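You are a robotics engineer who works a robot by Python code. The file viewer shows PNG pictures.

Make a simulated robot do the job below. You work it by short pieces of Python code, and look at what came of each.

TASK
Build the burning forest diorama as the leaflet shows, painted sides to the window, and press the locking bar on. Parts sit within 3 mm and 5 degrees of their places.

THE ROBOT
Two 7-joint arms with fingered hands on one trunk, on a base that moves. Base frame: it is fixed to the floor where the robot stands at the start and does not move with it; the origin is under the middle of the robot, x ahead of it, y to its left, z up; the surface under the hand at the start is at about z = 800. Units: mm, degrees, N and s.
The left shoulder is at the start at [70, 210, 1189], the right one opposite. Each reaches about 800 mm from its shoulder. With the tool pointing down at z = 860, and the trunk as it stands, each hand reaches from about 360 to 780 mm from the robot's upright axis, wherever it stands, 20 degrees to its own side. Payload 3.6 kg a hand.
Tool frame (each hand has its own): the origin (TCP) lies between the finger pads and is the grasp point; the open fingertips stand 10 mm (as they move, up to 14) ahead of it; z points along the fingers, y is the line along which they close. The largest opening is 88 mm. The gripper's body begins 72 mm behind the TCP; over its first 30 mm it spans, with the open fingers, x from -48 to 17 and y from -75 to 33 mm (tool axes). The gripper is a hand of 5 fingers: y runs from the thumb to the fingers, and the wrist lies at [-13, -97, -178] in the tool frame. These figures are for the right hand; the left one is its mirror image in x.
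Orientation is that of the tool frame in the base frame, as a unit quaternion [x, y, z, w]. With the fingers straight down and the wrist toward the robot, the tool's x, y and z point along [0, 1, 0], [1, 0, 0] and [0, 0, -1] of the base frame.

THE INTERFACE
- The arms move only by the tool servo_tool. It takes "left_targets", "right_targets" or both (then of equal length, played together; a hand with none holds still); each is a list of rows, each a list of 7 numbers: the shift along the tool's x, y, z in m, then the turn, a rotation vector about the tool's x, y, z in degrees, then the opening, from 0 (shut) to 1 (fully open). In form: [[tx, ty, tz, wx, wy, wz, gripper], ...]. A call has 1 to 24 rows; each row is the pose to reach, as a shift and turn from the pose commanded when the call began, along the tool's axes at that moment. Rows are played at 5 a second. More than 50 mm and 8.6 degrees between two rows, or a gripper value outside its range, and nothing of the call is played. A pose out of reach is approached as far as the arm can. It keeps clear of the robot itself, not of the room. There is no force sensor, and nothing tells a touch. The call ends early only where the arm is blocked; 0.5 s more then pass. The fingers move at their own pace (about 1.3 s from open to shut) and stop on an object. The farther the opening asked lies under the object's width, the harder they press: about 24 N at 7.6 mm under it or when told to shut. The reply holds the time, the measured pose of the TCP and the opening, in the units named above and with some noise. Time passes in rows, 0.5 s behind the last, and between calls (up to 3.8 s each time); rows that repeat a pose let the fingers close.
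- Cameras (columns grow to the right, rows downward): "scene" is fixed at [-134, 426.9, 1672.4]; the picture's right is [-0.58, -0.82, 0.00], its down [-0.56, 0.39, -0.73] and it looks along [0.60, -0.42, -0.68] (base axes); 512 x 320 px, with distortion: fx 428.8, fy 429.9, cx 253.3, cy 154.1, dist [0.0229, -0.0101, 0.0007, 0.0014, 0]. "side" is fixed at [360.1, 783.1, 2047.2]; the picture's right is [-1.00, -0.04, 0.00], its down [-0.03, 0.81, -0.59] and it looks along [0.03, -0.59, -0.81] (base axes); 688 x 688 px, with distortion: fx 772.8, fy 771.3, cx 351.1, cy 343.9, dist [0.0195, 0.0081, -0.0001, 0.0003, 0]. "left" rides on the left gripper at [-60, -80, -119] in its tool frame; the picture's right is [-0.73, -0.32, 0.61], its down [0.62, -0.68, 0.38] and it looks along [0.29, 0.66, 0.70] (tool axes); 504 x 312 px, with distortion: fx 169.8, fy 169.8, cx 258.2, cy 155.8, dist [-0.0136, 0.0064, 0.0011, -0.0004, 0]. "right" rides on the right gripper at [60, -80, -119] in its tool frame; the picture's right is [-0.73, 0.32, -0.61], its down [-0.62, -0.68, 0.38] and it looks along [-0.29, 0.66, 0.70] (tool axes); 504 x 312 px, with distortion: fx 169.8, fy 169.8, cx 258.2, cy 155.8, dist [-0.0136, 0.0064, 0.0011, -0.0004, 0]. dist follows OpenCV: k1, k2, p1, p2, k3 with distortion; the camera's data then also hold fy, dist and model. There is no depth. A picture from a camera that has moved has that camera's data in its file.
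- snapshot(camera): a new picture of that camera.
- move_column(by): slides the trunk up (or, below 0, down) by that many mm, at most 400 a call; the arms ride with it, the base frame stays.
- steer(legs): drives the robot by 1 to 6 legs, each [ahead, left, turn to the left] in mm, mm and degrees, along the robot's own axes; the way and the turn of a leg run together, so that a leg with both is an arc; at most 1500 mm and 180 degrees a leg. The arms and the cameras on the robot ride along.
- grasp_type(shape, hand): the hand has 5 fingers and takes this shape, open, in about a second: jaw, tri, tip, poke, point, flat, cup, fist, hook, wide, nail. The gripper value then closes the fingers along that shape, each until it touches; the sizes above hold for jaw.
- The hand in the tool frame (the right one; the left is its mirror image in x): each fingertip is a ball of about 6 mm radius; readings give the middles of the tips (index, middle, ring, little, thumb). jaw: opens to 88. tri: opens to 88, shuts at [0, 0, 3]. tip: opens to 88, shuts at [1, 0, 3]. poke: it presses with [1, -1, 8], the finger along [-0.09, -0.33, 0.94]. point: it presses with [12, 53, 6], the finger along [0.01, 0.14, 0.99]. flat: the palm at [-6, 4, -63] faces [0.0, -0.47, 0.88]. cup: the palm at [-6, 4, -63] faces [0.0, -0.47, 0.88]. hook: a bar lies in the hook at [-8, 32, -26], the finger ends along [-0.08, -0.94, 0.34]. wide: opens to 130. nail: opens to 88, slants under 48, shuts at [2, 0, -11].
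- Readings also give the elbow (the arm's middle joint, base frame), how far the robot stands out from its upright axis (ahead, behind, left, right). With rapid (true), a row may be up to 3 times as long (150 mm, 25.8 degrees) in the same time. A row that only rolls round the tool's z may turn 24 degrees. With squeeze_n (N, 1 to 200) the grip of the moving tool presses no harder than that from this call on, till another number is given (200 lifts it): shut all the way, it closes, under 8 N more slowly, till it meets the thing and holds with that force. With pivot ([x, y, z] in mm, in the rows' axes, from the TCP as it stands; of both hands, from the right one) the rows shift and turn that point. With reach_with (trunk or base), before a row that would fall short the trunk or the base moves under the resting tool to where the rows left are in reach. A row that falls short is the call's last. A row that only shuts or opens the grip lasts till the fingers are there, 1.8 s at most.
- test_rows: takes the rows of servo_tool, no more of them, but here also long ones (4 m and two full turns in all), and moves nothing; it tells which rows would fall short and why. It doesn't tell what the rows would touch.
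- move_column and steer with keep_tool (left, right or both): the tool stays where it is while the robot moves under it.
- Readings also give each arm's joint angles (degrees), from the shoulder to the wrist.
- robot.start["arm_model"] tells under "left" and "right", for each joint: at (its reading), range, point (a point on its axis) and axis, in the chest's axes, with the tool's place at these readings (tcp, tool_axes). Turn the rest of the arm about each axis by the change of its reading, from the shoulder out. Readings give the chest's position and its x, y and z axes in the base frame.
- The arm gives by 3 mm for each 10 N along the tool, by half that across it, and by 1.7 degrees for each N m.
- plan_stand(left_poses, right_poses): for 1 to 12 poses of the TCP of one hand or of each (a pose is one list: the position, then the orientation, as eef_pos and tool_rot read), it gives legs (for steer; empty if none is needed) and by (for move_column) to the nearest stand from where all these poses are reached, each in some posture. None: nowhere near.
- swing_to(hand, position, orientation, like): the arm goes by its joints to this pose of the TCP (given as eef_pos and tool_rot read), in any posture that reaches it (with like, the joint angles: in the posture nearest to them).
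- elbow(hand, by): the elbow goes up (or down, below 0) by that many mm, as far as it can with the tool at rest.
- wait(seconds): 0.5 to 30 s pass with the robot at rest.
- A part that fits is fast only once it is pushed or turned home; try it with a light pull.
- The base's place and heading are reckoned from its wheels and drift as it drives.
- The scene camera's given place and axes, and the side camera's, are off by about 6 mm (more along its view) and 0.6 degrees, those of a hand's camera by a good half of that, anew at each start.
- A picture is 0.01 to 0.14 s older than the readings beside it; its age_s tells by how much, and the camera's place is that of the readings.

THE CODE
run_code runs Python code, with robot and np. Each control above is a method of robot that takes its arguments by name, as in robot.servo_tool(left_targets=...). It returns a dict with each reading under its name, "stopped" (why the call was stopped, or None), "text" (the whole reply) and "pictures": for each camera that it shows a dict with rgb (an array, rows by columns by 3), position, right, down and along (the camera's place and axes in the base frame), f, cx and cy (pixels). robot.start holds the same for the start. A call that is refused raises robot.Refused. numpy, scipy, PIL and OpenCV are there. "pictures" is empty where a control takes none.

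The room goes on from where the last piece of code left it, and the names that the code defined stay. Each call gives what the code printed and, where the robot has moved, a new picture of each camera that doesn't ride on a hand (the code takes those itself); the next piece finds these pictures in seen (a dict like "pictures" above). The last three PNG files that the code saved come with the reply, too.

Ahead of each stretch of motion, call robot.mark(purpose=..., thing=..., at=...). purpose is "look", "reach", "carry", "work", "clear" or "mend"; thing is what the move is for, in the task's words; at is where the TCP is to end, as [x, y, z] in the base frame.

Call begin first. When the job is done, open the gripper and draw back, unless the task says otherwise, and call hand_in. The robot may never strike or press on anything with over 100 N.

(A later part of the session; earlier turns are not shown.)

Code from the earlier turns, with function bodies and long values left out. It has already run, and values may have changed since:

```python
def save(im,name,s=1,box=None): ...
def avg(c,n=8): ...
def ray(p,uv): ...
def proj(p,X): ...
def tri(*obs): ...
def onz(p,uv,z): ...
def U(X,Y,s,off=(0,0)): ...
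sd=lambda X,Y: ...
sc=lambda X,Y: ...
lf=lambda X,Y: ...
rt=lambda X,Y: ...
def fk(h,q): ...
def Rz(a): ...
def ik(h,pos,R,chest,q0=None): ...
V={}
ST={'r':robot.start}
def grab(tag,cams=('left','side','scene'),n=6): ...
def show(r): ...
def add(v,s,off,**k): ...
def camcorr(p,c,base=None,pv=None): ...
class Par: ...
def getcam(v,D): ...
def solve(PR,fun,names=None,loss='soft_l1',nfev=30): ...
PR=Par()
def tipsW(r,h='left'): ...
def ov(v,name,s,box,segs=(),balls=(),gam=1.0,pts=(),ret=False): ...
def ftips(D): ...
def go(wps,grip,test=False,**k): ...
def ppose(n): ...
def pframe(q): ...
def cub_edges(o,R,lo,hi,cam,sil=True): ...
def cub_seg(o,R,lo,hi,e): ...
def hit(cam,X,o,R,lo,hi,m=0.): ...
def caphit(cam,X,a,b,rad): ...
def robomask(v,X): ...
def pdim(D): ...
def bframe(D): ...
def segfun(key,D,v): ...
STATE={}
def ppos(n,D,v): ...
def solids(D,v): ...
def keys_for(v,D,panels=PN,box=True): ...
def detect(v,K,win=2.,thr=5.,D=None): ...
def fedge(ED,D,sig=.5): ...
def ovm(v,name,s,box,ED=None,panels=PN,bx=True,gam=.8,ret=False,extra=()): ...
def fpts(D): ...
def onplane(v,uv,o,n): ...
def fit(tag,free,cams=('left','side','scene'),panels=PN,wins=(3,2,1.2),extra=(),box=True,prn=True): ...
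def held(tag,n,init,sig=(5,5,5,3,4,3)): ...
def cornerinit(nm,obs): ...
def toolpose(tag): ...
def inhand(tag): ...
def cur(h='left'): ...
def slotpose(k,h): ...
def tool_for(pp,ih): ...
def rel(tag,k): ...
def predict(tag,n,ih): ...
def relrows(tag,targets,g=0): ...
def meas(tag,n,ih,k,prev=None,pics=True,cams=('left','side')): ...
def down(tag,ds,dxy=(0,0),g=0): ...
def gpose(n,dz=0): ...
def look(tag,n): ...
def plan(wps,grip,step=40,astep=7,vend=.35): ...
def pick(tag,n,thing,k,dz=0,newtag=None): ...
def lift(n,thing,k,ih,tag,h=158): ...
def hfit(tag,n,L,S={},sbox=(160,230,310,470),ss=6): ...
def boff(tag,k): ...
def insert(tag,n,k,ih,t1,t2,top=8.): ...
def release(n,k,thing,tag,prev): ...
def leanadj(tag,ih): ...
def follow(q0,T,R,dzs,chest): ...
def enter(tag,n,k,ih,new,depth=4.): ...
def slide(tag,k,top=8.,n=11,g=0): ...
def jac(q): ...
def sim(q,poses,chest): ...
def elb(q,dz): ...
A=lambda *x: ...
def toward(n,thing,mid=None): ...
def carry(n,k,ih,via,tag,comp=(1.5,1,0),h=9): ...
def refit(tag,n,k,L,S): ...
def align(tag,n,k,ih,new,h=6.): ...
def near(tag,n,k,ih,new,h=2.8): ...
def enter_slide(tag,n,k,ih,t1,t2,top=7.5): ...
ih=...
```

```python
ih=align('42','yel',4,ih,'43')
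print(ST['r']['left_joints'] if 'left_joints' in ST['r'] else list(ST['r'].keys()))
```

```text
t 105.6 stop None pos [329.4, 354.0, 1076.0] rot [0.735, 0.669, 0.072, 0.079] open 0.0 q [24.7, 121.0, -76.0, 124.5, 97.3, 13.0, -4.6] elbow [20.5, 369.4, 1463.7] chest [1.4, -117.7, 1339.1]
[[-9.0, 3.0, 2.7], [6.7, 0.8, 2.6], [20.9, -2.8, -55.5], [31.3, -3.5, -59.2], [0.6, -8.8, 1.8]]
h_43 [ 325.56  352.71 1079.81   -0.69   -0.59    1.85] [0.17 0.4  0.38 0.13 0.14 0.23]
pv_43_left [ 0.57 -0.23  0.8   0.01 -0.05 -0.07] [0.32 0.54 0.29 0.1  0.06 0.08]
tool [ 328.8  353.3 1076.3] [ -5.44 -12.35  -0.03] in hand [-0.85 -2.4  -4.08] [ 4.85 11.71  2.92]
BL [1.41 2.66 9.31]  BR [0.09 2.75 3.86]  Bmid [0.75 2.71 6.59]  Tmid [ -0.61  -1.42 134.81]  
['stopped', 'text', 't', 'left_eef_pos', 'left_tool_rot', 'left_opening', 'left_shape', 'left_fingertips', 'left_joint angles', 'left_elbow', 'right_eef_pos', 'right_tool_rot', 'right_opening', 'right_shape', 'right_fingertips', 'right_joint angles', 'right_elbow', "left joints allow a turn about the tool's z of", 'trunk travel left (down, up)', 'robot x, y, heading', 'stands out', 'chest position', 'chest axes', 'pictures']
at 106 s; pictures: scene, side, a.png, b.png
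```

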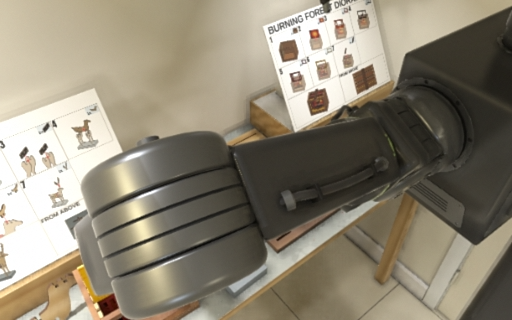

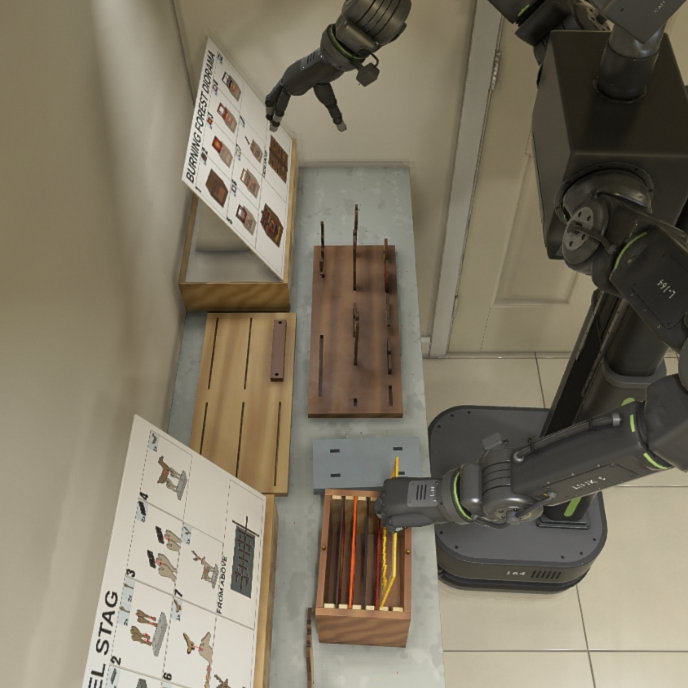

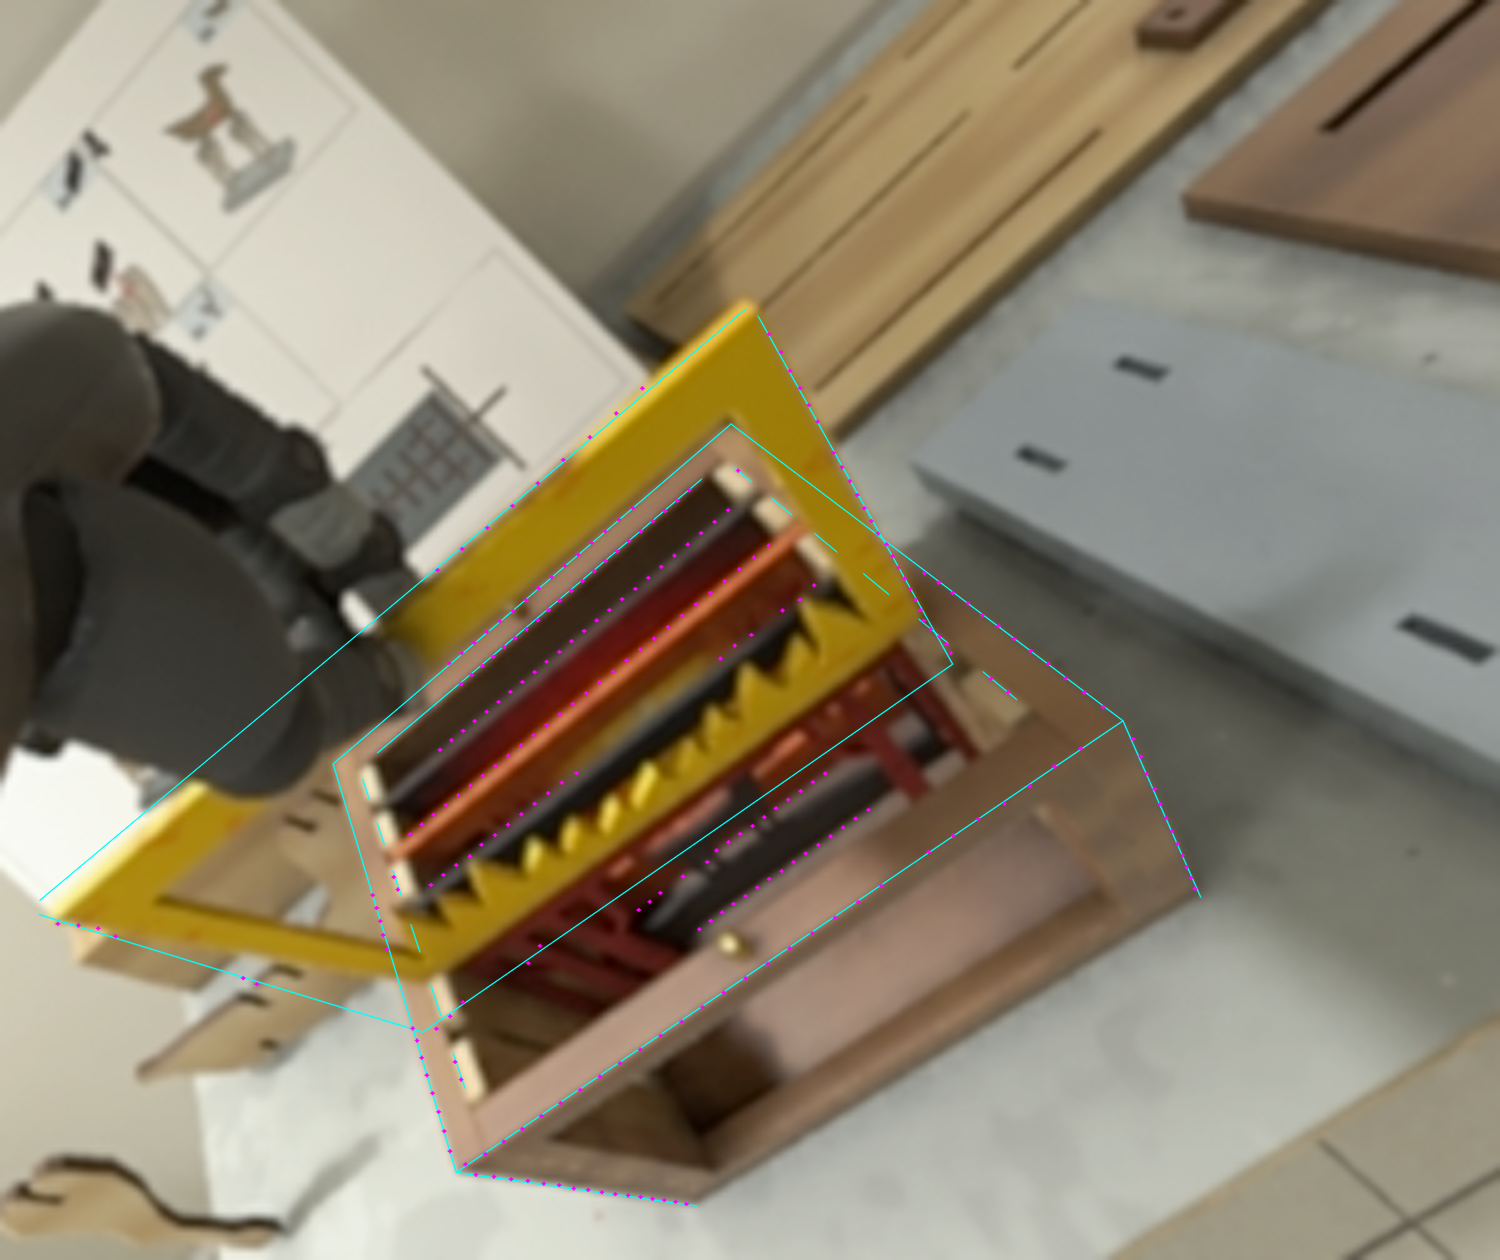

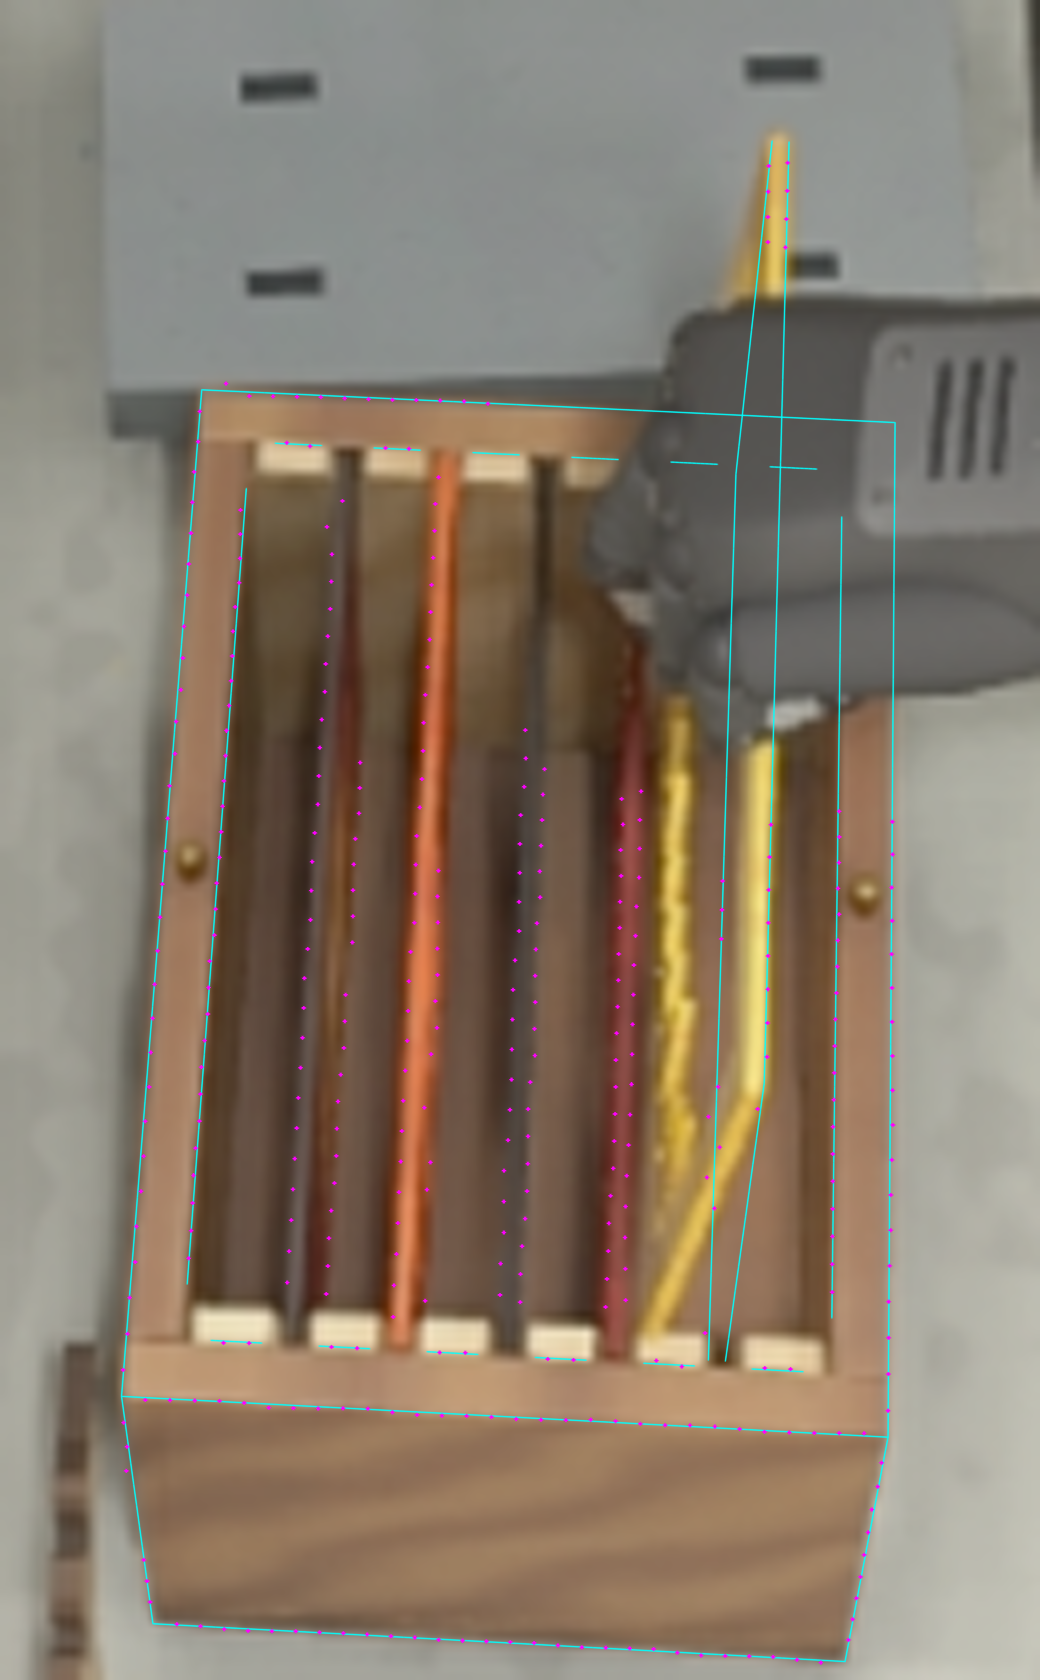

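```python
ih=refit('43','yel',4,dict(TR=(752,300),BR=(922,615),BL=(422,980),TL=(48,912)),dict(TR=(778,132),TL=(755,1100),BL=(648,1335)))
v=robot.snapshot(camera='left');print(v['text'][:900])
a=v['pictures']['left']['rgb'].astype(float);b=V['43_left']['rgb'].astype(float) if 'rgb' in V['43_left'] else None
print(np.abs(a-b).mean(), (np.abs(a-b).max(2)>40).sum())
```

```text
[ 325.2  352.5 1079.8   -0.8   -5.7    0.2] [168.90925656 128.30869397   2.95      ]
h_43 [ 325.5   352.65 1078.63   -0.66   -5.73    0.06] [0.16 0.36 0.34 0.1  0.09 0.19]
pv_43_left [ 0.58 -0.31  0.79  0.02 -0.05 -0.06] [0.31 0.51 0.27 0.09 0.06 0.08]
tool [ 328.8  353.2 1076.3] [ -5.43 -12.35  -0.02] in hand [-0.87 -2.7  -2.94] [4.79 6.57 1.11]
BL [12.78 -1.45  6.06]  BR [11.52 -1.44  5.88]  Bmid [12.15 -1.44  5.97]  Tmid [ -0.67  -1.48 133.64]  
taken
1.597985347985348 0
at 106 s; pictures: a.png, b.png
```

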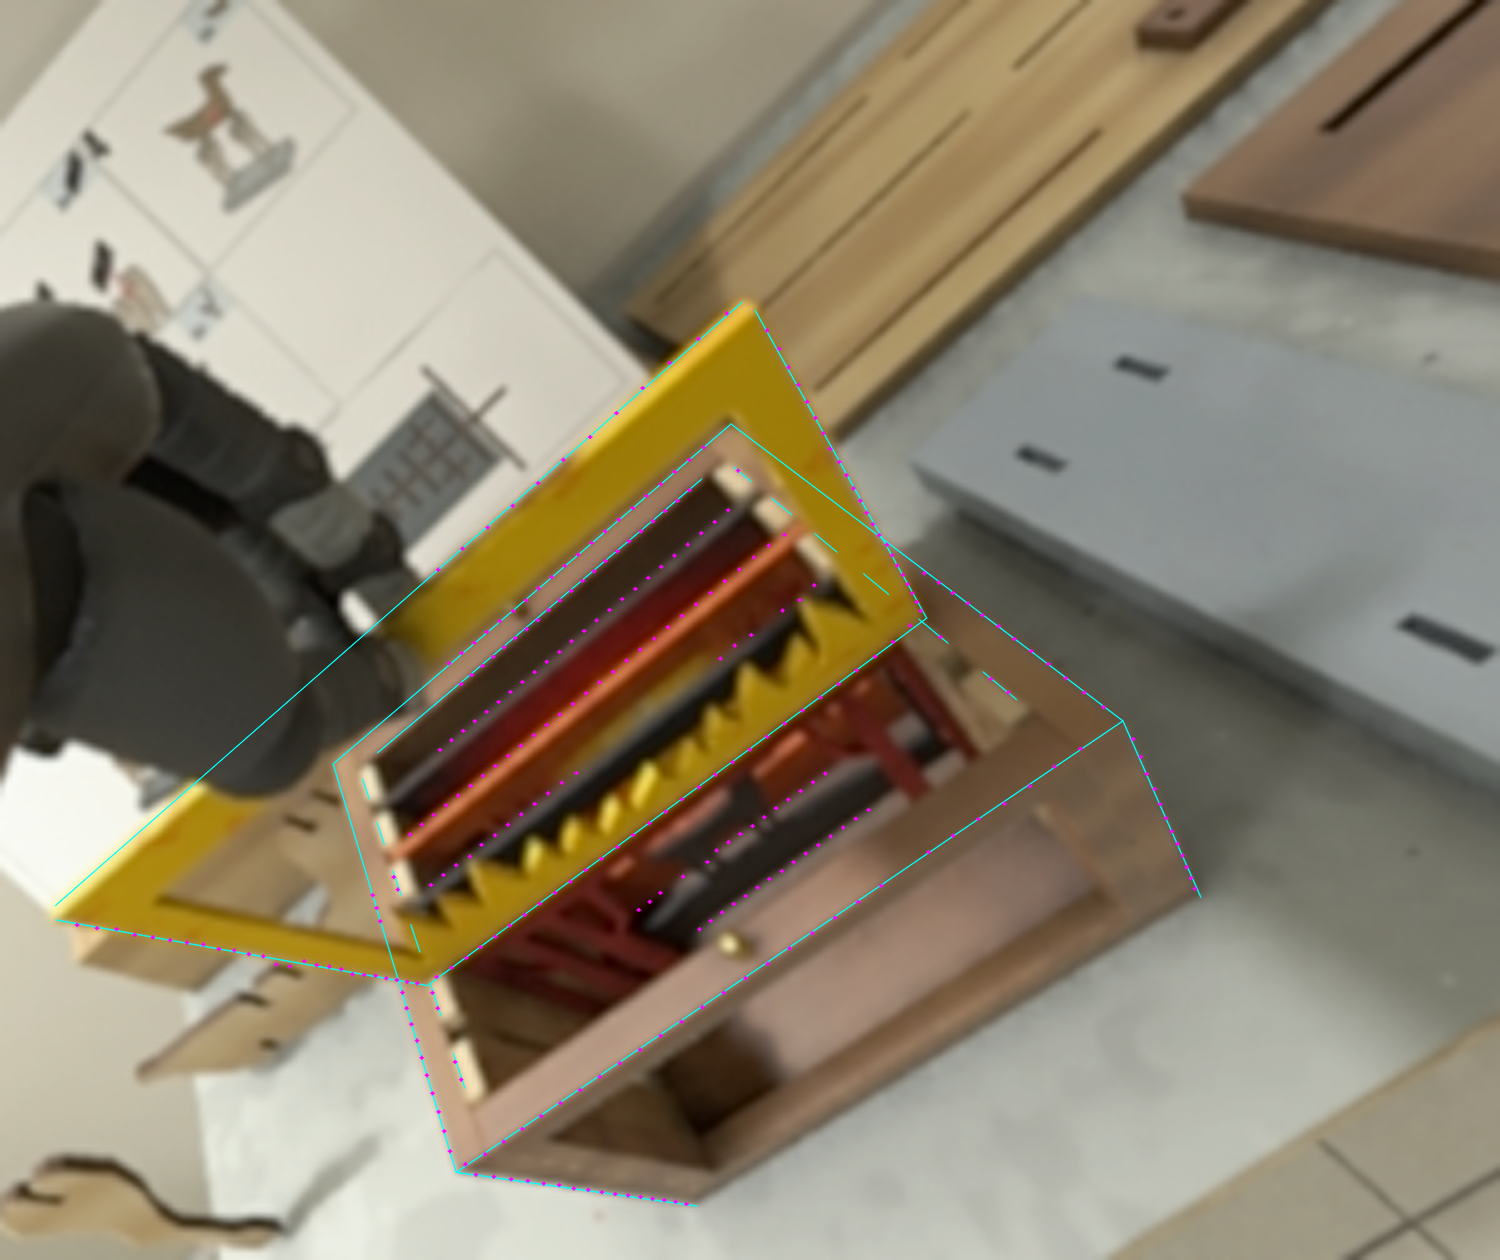

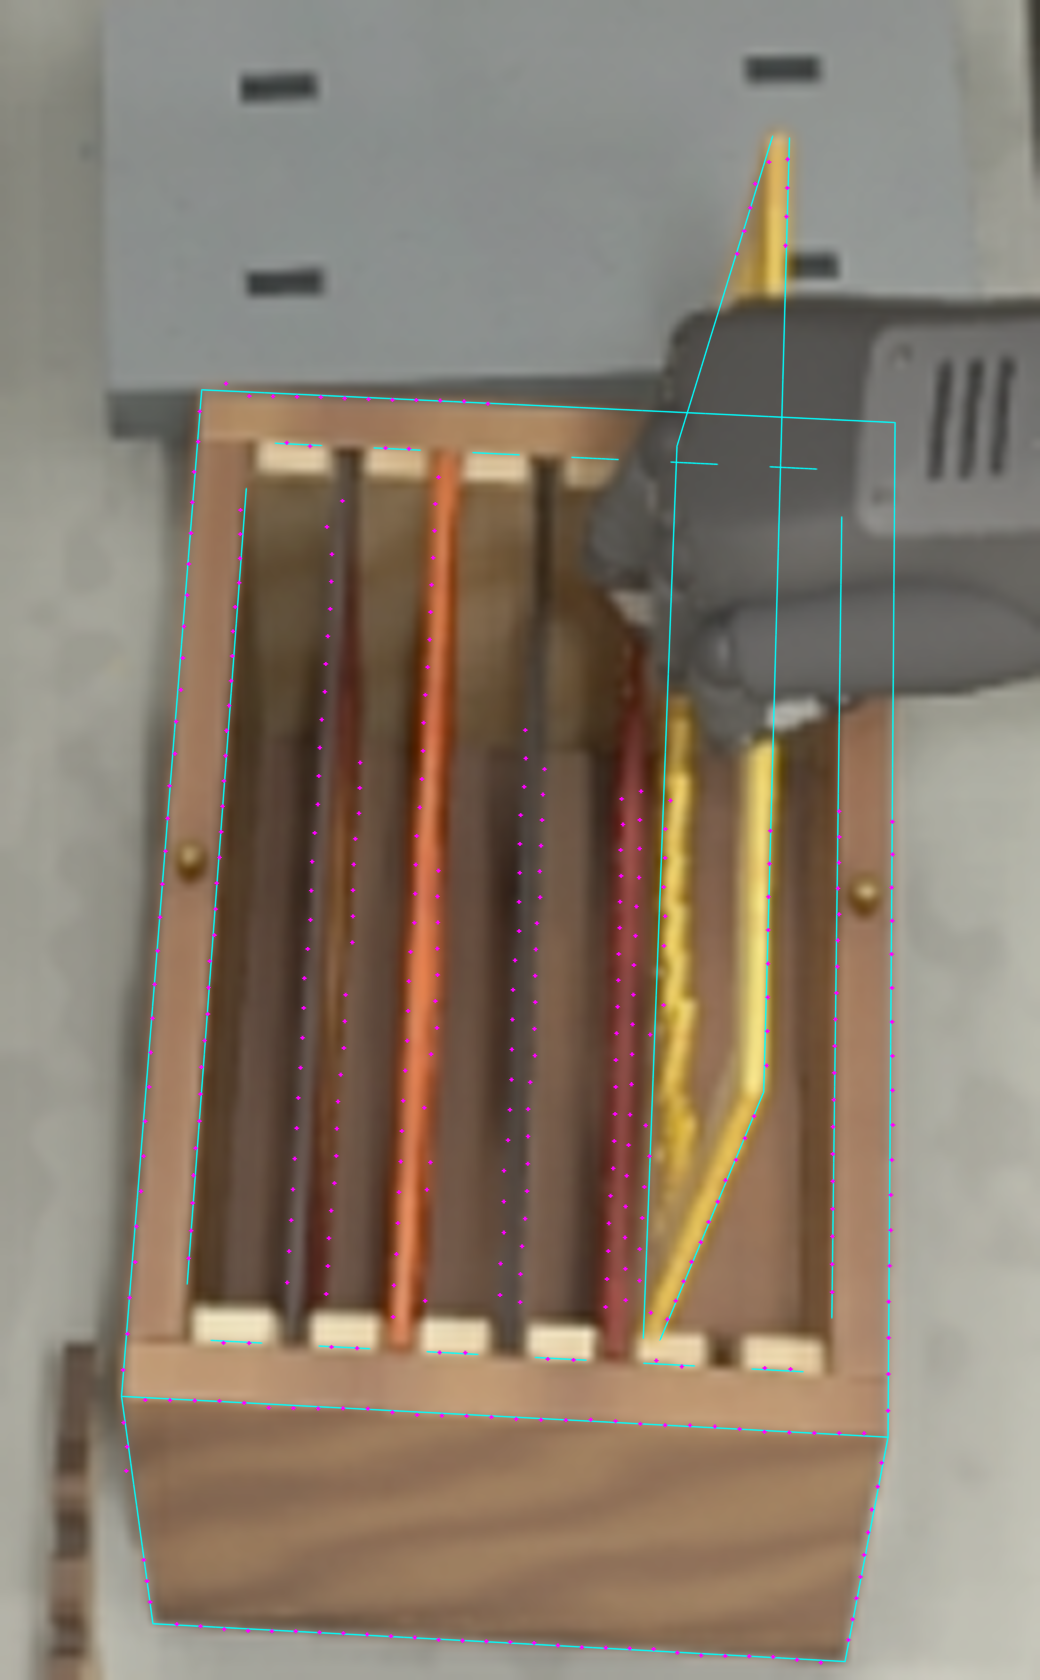

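```python
for k in PR.v:
    if k.startswith('h_'):
        t=k[2:]
        try:
            print(t,STATE[t].keys() if t in STATE else '',end=' ');inhand(t)
        except Exception as e: print(t,e)
print(V['43_left'].keys())
```

```text
4 dict_keys(['fire']) tool [599.6 115.4 930.2] [ 2.76 -0.12  0.23] in hand [-0.96  0.11 -3.51] [ 0.25  0.69 -0.19]
5 dict_keys(['fire']) tool [ 598.4  114.6 1089. ] [ 2.78 -0.    0.18] in hand [-0.7   0.22 -3.25] [ 2.85  3.68 -0.14]
6 dict_keys(['fire']) tool [ 399.6  353.2 1077.3] [-2.87 -3.72  0.42] in hand [-0.62  0.44 -3.05] [ 2.55  4.89 -0.37]
7 dict_keys(['fire']) tool [ 402.7  355.1 1073.6] [-2.73 -4.59  0.26] in hand [-0.58  0.28 -3.28] [ 2.48  4.9  -0.45]
8 dict_keys(['fire']) tool [ 403.4  354.4 1055.6] [-2.79 -4.74  0.54] in hand [-0.43  0.48 -2.96] [ 2.32  5.38 -0.32]
9 dict_keys(['fire']) tool [402.3 355.  949.9] [-2.67 -4.61  0.28] in hand [-1.29 -0.19 -3.8 ] [ 2.55  4.74 -0.11]
12 dict_keys(['fire', 'or']) tool [676.1 -80.2 930.4] [ 3.21 -0.09 -0.  ] in hand [-0.66 -3.72 -2.72] [-1.07 -1.31  0.36]
13 dict_keys(['fire', 'or']) tool [ 677.   -80.4 1087.5] [ 3.05  0.17 -0.26] in hand [-1.32 -1.22 -3.63] [-0.13  6.89 -0.39]
14 dict_keys(['fire', 'or']) tool [ 386.3  358.5 1080.6] [-0.33 -6.7   0.42] in hand [-1.2  -0.81 -3.  ] [ 0.49  8.25 -0.1 ]
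15 dict_keys(['fire', 'or']) tool [ 384.7  354.9 1073.5] [-0.89 -8.54  0.42] in hand [-1.12 -0.8  -3.05] [ 0.43  8.43 -0.12]
16 dict_keys(['fire', 'or']) tool [ 385.2  354.2 1054.6] [-0.88 -8.43  0.4 ] in hand [-1.05 -0.74 -3.18] [ 0.3   8.86 -0.16]
17 dict_keys(['fire', 'or']) tool [384.7 354.6 950.1] [-0.82 -8.42  0.34] in hand [-0.99 -0.71 -3.92] [ 0.51  8.93 -0.26]
20 dict_keys(['fire', 'or', 'bl']) tool [608.5 -84.9 929.2] [3.26 0.31 0.1 ] in hand [ 0.5  -1.15 -4.16] [-0.21 -0.95 -0.11]
21 dict_keys(['fire', 'or', 'bl']) tool [ 610.3  -86.8 1086.4] [3.36 0.29 0.05] in hand [ 0.55 -0.88 -4.18] [-1.26  4.6  -0.1 ]
22 dict_keys(['fire', 'or', 'bl']) tool [ 365.5  356.  1076.1] [ 0.92 -5.71  0.01] in hand [ 0.4  -0.38 -3.54] [-1.29  5.58 -0.02]
23 dict_keys(['fire', 'or', 'bl']) tool [ 364.6  352.2 1072.3] [ 0.96 -5.66  0.04] in hand [ 0.46 -0.32 -3.74] [-1.59  5.69 -0.21]
24 dict_keys(['fire', 'or', 'bl']) tool [ 364.5  353.2 1072.2] [ 1.45 -5.63  0.01] in hand [ 0.36  0.06 -3.42] [-4.28  8.05 -1.73]
25 dict_keys(['fire', 'or', 'bl']) tool [ 365.3  354.1 1076.1] [ 3.49 -8.43  1.02] in hand [ 0.28 -0.04 -3.53] [-4.41  8.16 -1.92]
26 dict_keys(['fire', 'or', 'bl']) tool [ 363.9  353.8 1065.9] [ 4.   -8.39  1.06] in hand [ 0.42  0.04 -3.41] [-4.39  8.13 -2.14]
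27 dict_keys(['fire', 'or', 'bl']) tool [365.7 352.9 948.9] [ 3.91 -8.54  1.2 ] in hand [ 0.34 -0.35 -3.86] [-4.47  9.01 -2.13]
30 dict_keys(['fire', 'or', 'bl', 'red']) tool [665.6 118.6 930.9] [ 2.88  0.18 -0.04] in hand [-0.14 -1.08 -2.88] [ 0.1  -0.76  0.16]
31 dict_keys(['fire', 'or', 'bl', 'red']) tool [ 665.1  119.8 1090.4] [2.82 0.28 0.2 ] in hand [ 0.37  0.02 -3.01] [1.85 6.14 0.94]
32 dict_keys(['fire', 'or', 'bl', 'red']) tool [ 347.4  348.8 1081.5] [-2.01 -7.63 -0.32] in hand [ 0.59  0.19 -2.71] [-5.66  8.27 -2.2 ]
33 dict_keys(['fire', 'or', 'bl', 'red']) tool [ 345.   355.  1077.3] [ 5.14 -8.56  1.42] in hand [ 0.44  0.19 -2.99] [-5.6   8.37 -2.03]
34 dict_keys(['fire', 'or', 'bl', 'red']) tool [ 345.   353.2 1072.6] [ 5.15 -8.57  1.39] in hand [ 0.11  0.09 -2.83] [-4.86  8.17 -1.92]
35 dict_keys(['fire', 'or', 'bl', 'red']) tool [ 344.9  354.  1065.2] [ 4.72 -8.48  1.18] in hand [ 0.5   0.25 -2.86] [-4.84  8.43 -2.11]
36 dict_keys(['fire', 'or', 'bl', 'red']) tool [346.2 353.7 950.4] [ 4.61 -8.59  1.33] in hand [ 1.18 -0.67 -4.96] [-5.63  8.6  -3.1 ]
39 dict_keys(['fire', 'or', 'bl', 'red', 'yel']) tool [530.9 112.5 929.2] [ 2.77 -0.2   0.02] in hand [-0.26 -3.43 -4.67] [ 0.39 -1.18 -0.24]
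40 dict_keys(['fire', 'or', 'bl', 'red', 'yel']) tool [ 530.7  113.5 1090.6] [ 2.94 -0.15  0.02] in hand [-0.48 -1.91 -3.34] [8.37 7.71 1.54]
41 dict_keys(['fire', 'or', 'bl', 'red', 'yel']) tool [ 327.2  352.5 1081. ] [-8.58 -8.97 -0.29] in hand [ 0.11 -1.83 -3.18] [ 1.43 10.45 -1.03]
42 dict_keys(['fire', 'or', 'bl', 'red', 'yel']) tool [ 327.5  355.1 1077.5] [ -2.11 -10.62   1.31] in hand [ 0.55 -1.49 -3.34] [ 5.48 11.76  1.05]
43 dict_keys(['fire', 'or', 'bl', 'red', 'yel']) tool [ 328.8  353.2 1076.3] [ -5.43 -12.35  -0.02] in hand [-0.87 -2.7  -2.94] [4.79 6.57 1.11]
dict_keys(['position', 'right', 'down', 'along', 'f', 'cx', 'cy', 'fy', 'dist', 'model', 'age_s', 'rgb', 'cam', 'read', 'sm', 'spl'])
at 106 s; pictures: none, as the robot has not moved
```

```python
for t in ['26','27','33','34','35','36','39','40','41','42','43']:
    print(t,V[t+'_left']['read']['left_fingertips'])
ih=align('43','yel',4,ih,'44',h=5.)
```

```text
26 [[-8.3, 3.2, 2.9], [8.6, 5.3, 3.4], [20.4, -3.6, -54.7], [30.8, -4.3, -60.2], [0.4, -4.3, 1.5]]
27 [[-7.2, 2.8, 2.9], [7.1, 4.4, 2.6], [20.4, -3.6, -54.7], [30.8, -4.3, -60.2], [0.7, -5.7, 2.3]]
33 [[-9.8, 3.5, 2.6], [7.4, 5.6, 3.2], [21.0, -3.0, -54.4], [31.0, -5.3, -59.5], [-0.4, -5.3, 1.0]]
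34 [[-9.8, 3.5, 2.6], [7.4, 5.6, 3.2], [21.0, -3.0, -54.4], [31.0, -5.3, -59.5], [-0.4, -5.3, 1.0]]
35 [[-8.0, 3.2, 3.1], [7.4, 5.6, 3.2], [21.0, -3.0, -54.4], [31.0, -5.3, -59.5], [-0.4, -5.3, 1.0]]
36 [[-7.2, 3.0, 2.7], [8.6, 4.2, 3.2], [21.0, -3.0, -54.4], [31.0, -5.3, -59.5], [-1.4, -4.6, 1.9]]
39 [[-5.7, 3.5, 1.6], [6.8, 1.9, 3.0], [21.5, -5.8, -52.0], [29.9, -6.6, -57.1], [0.1, -7.0, 0.9]]
40 [[-6.2, 3.3, 3.4], [8.1, 1.4, 2.3], [20.9, -2.8, -55.5], [31.3, -3.5, -59.2], [-1.5, -6.7, 0.7]]
41 [[-8.2, 3.3, 1.3], [8.0, 2.8, 2.4], [20.9, -2.8, -55.5], [31.3, -3.5, -59.2], [1.4, -6.4, 1.1]]
42 [[-5.7, 3.0, 2.8], [6.6, 1.6, 3.0], [20.9, -2.8, -55.5], [31.3, -3.5, -59.2], [1.4, -6.4, 1.1]]
43 [[-9.0, 3.0, 2.7], [6.7, 0.8, 2.6], [20.9, -2.8, -55.5], [31.3, -3.5, -59.2], [0.6, -8.8, 1.8]]
t 106.9 stop None pos [328.8, 355.1, 1073.9] rot [0.736, 0.675, 0.031, 0.04] open 0.0 q [21.4, 121.3, -69.7, 123.6, 101.9, 4.4, -5.1] elbow [31.4, 368.2, 1469.3] chest [1.5, -117.7, 1339.1]
[[-9.2, 3.2, 2.7], [6.7, 0.8, 2.6], [20.9, -2.8, -55.5], [31.3, -3.5, -59.2], [-0.1, -6.9, 1.6]]
h_44 [ 326.75  354.81 1077.45   -0.01   -1.     -0.5 ] [0.21 0.43 0.41 0.13 0.13 0.2 ]
pv_44_left [ 0.05 -1.16  0.72 -0.03 -0.05  0.05] [0.42 0.58 0.32 0.11 0.08 0.08]
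tool [ 329.7  355.  1075.3] [-4.92 -5.56 -0.61] in hand [-0.43 -2.74 -2.39] [4.97 4.48 0.59]
BL [ 2.52 -0.43  3.44]  BR [ 3.13 -0.42  4.9 ]  Bmid [ 2.82 -0.43  4.17]  Tmid [  0.57   0.68 132.45]
at 107 s; pictures: scene, side, a.png, b.png
```

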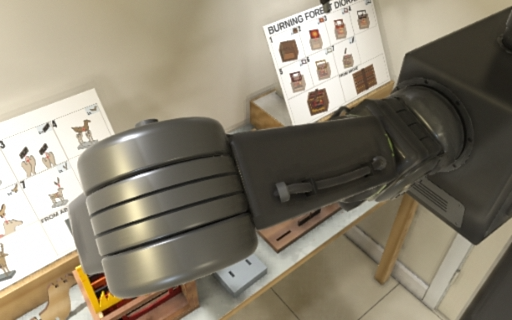

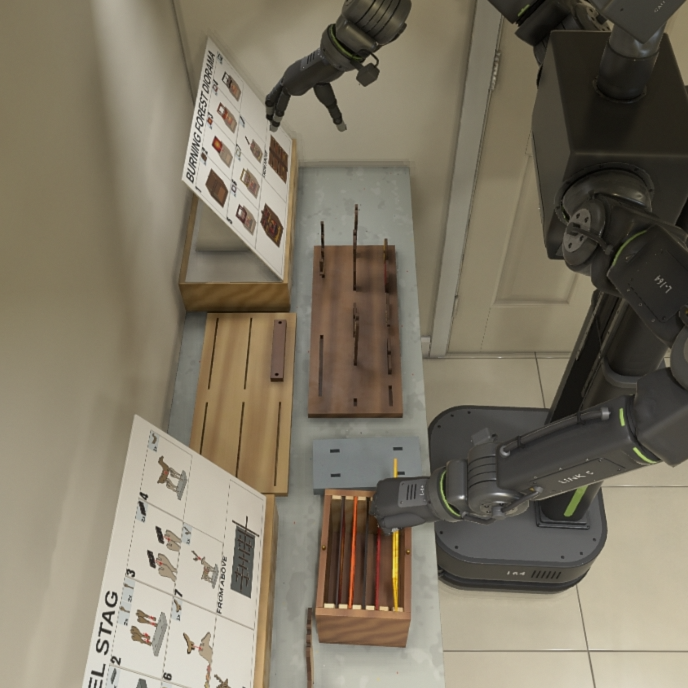

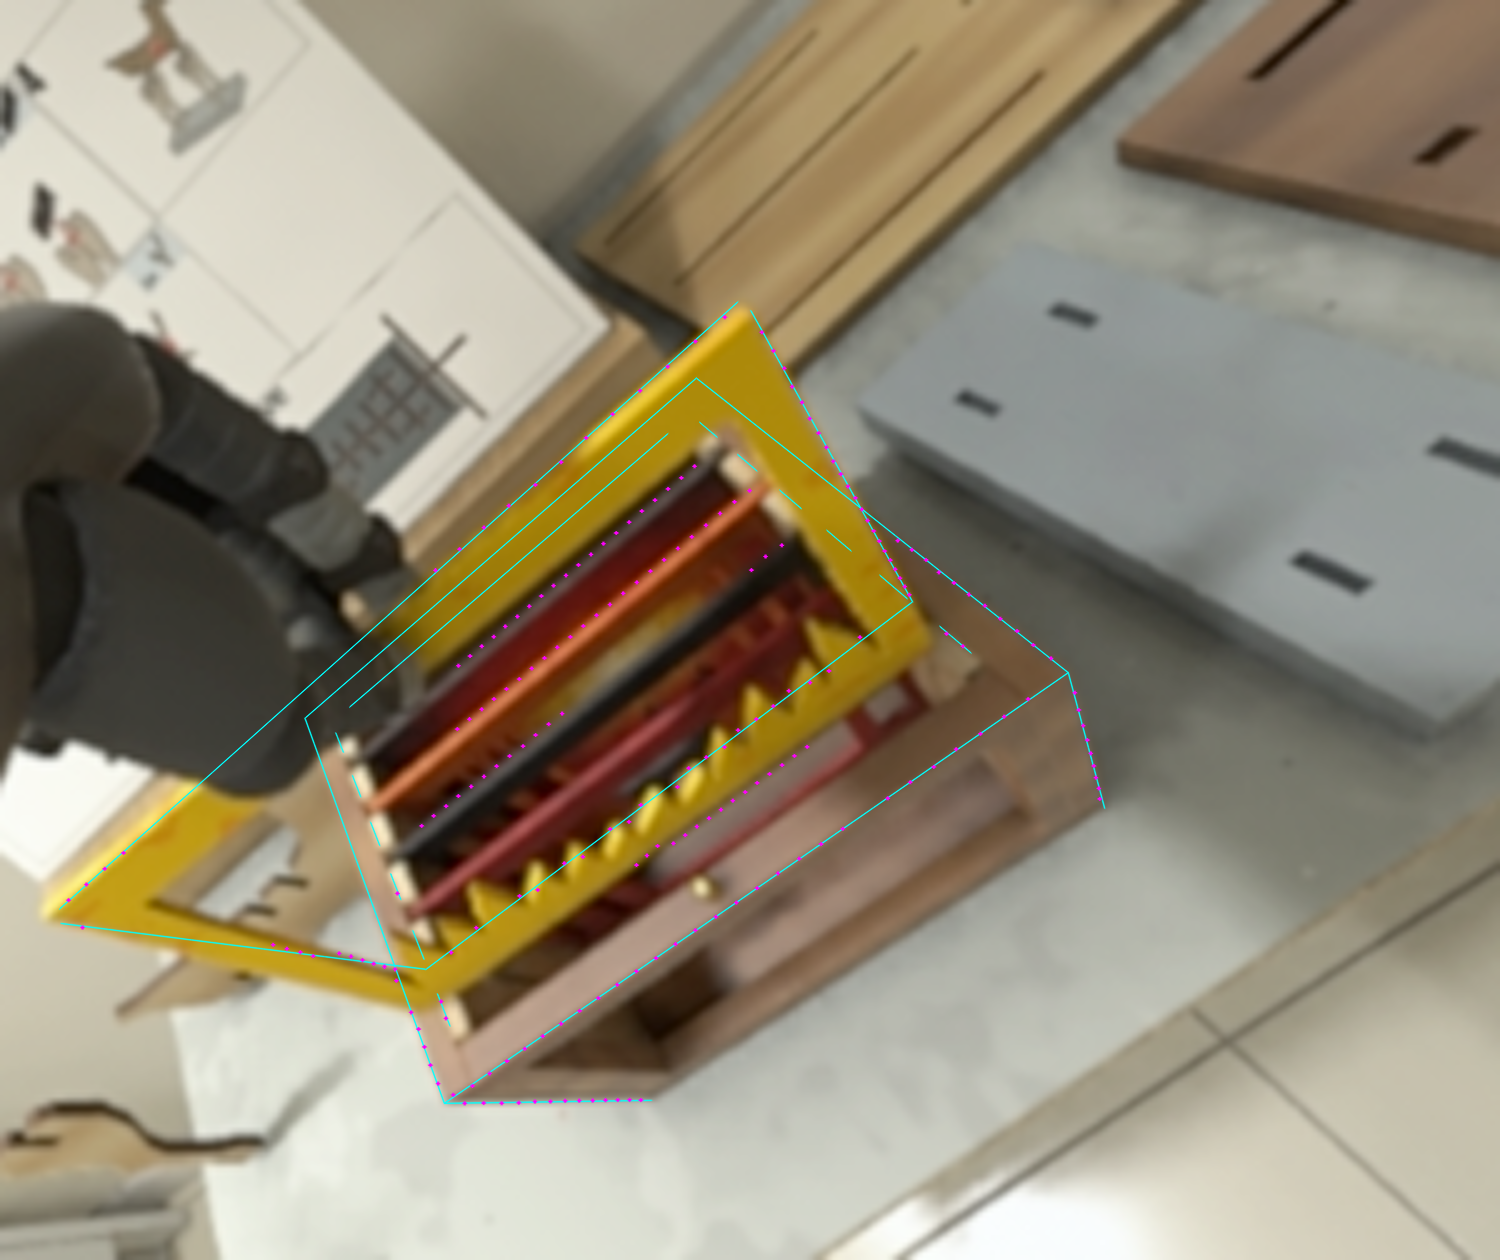

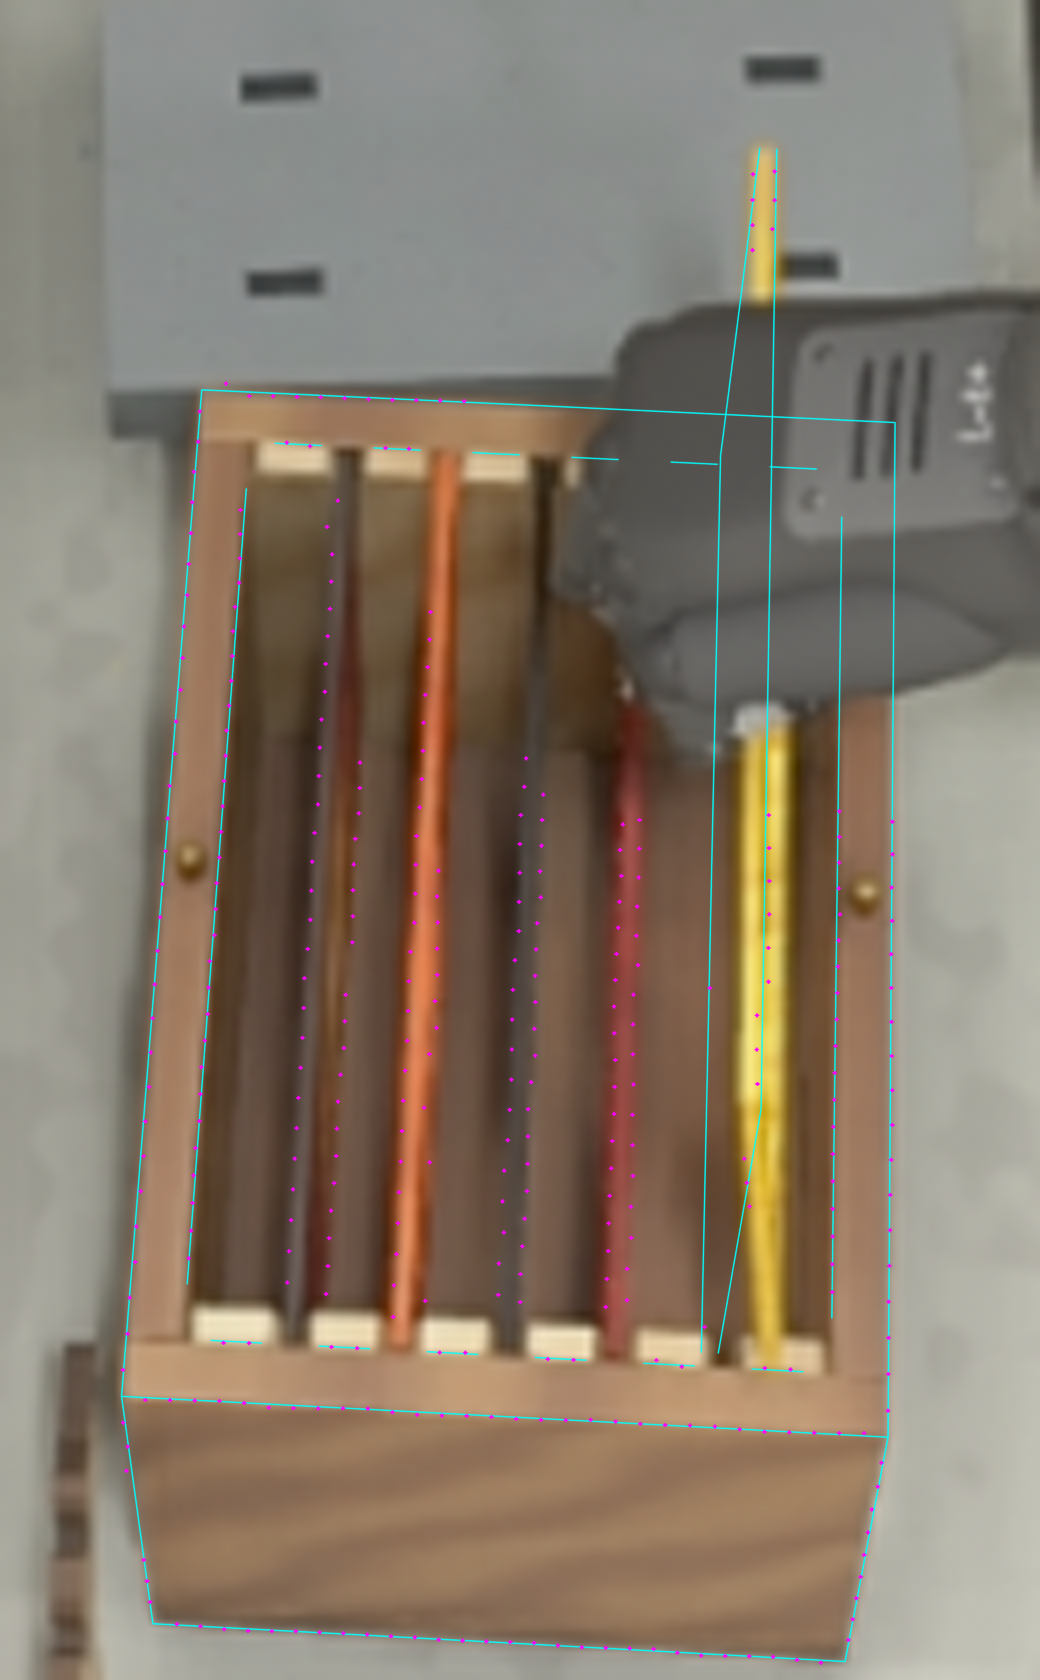

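```python
ih=refit('44','yel',4,dict(TR=(745,305),BR=(932,635),BL=(420,1005),TL=(42,912)),dict(TR=(764,148),TL=(752,1100),BL=(768,1358)))
print(ST['r']['text'])
```

```text
[ 326.9  354.6 1079.5    0.     3.7    0.9] [168.90008209 128.2835581    2.95      ]
h_44 [ 327.56  354.6  1078.      0.26    4.13    1.3 ] [0.16 0.41 0.37 0.1  0.09 0.19]
pv_44_left [ 0.37 -0.98  0.61 -0.04  0.03 -0.01] [0.35 0.57 0.32 0.11 0.08 0.08]
tool [ 330.   355.  1075.1] [-4.97 -5.49 -0.63] in hand [-0.67 -2.06 -3.13] [5.4  9.53 2.44]
BL [-8.45  3.29  7.  ]  BR [-7.29  3.33  3.18]  Bmid [-7.87  3.31  5.09]  Tmid [  1.38   0.48 133.01]  
t: 106.9
left_eef_pos: [328.8, 355.1, 1073.9]
left_tool_rot: [0.736, 0.675, 0.031, 0.04]
left_opening: 0.0
left_shape: tri
left_fingertips: [[-9.2, 3.2, 2.7], [6.7, 0.8, 2.6], [20.9, -2.8, -55.5], [31.3, -3.5, -59.2], [-0.1, -6.9, 1.6]]
left_joint angles: [21.4, 121.3, -69.7, 123.6, 101.9, 4.4, -5.1]
left_elbow: [31.4, 368.2, 1469.3]
right_eef_pos: [472.5, -143.1, 1316.1]
right_tool_rot: [0.707, 0.707, -0.001, 0.0]
right_opening: 87.6
right_shape: jaw
right_fingertips: [[4.5, 48.9, 2.1], [-9.7, 49.7, 2.6], [-22.8, 50.0, 0.1], [-36.0, 47.9, -15.9], [0.0, -50.2, 1.5]]
right_joint angles: [125.9, 27.0, -99.6, 112.1, -94.8, 81.1, -94.4]
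right_elbow: [305.4, -441.7, 1504.2]
left joints allow a turn about the tool's z of: [0.0, 0.0]
trunk travel left (down, up): [-875.0, 65.0]
robot x, y, heading: [2.2, -119.5, -0.3]
stands out: [538.0, 267.0, 564.0, 383.0]
chest position: [1.5, -117.7, 1339.1]
chest axes: [[1.0, 0.0001, -0.0018], [-0.0001, 1.0, -0.0014], [0.0018, 0.0014, 1.0]]
at 107 s; pictures: a.png, b.png
```

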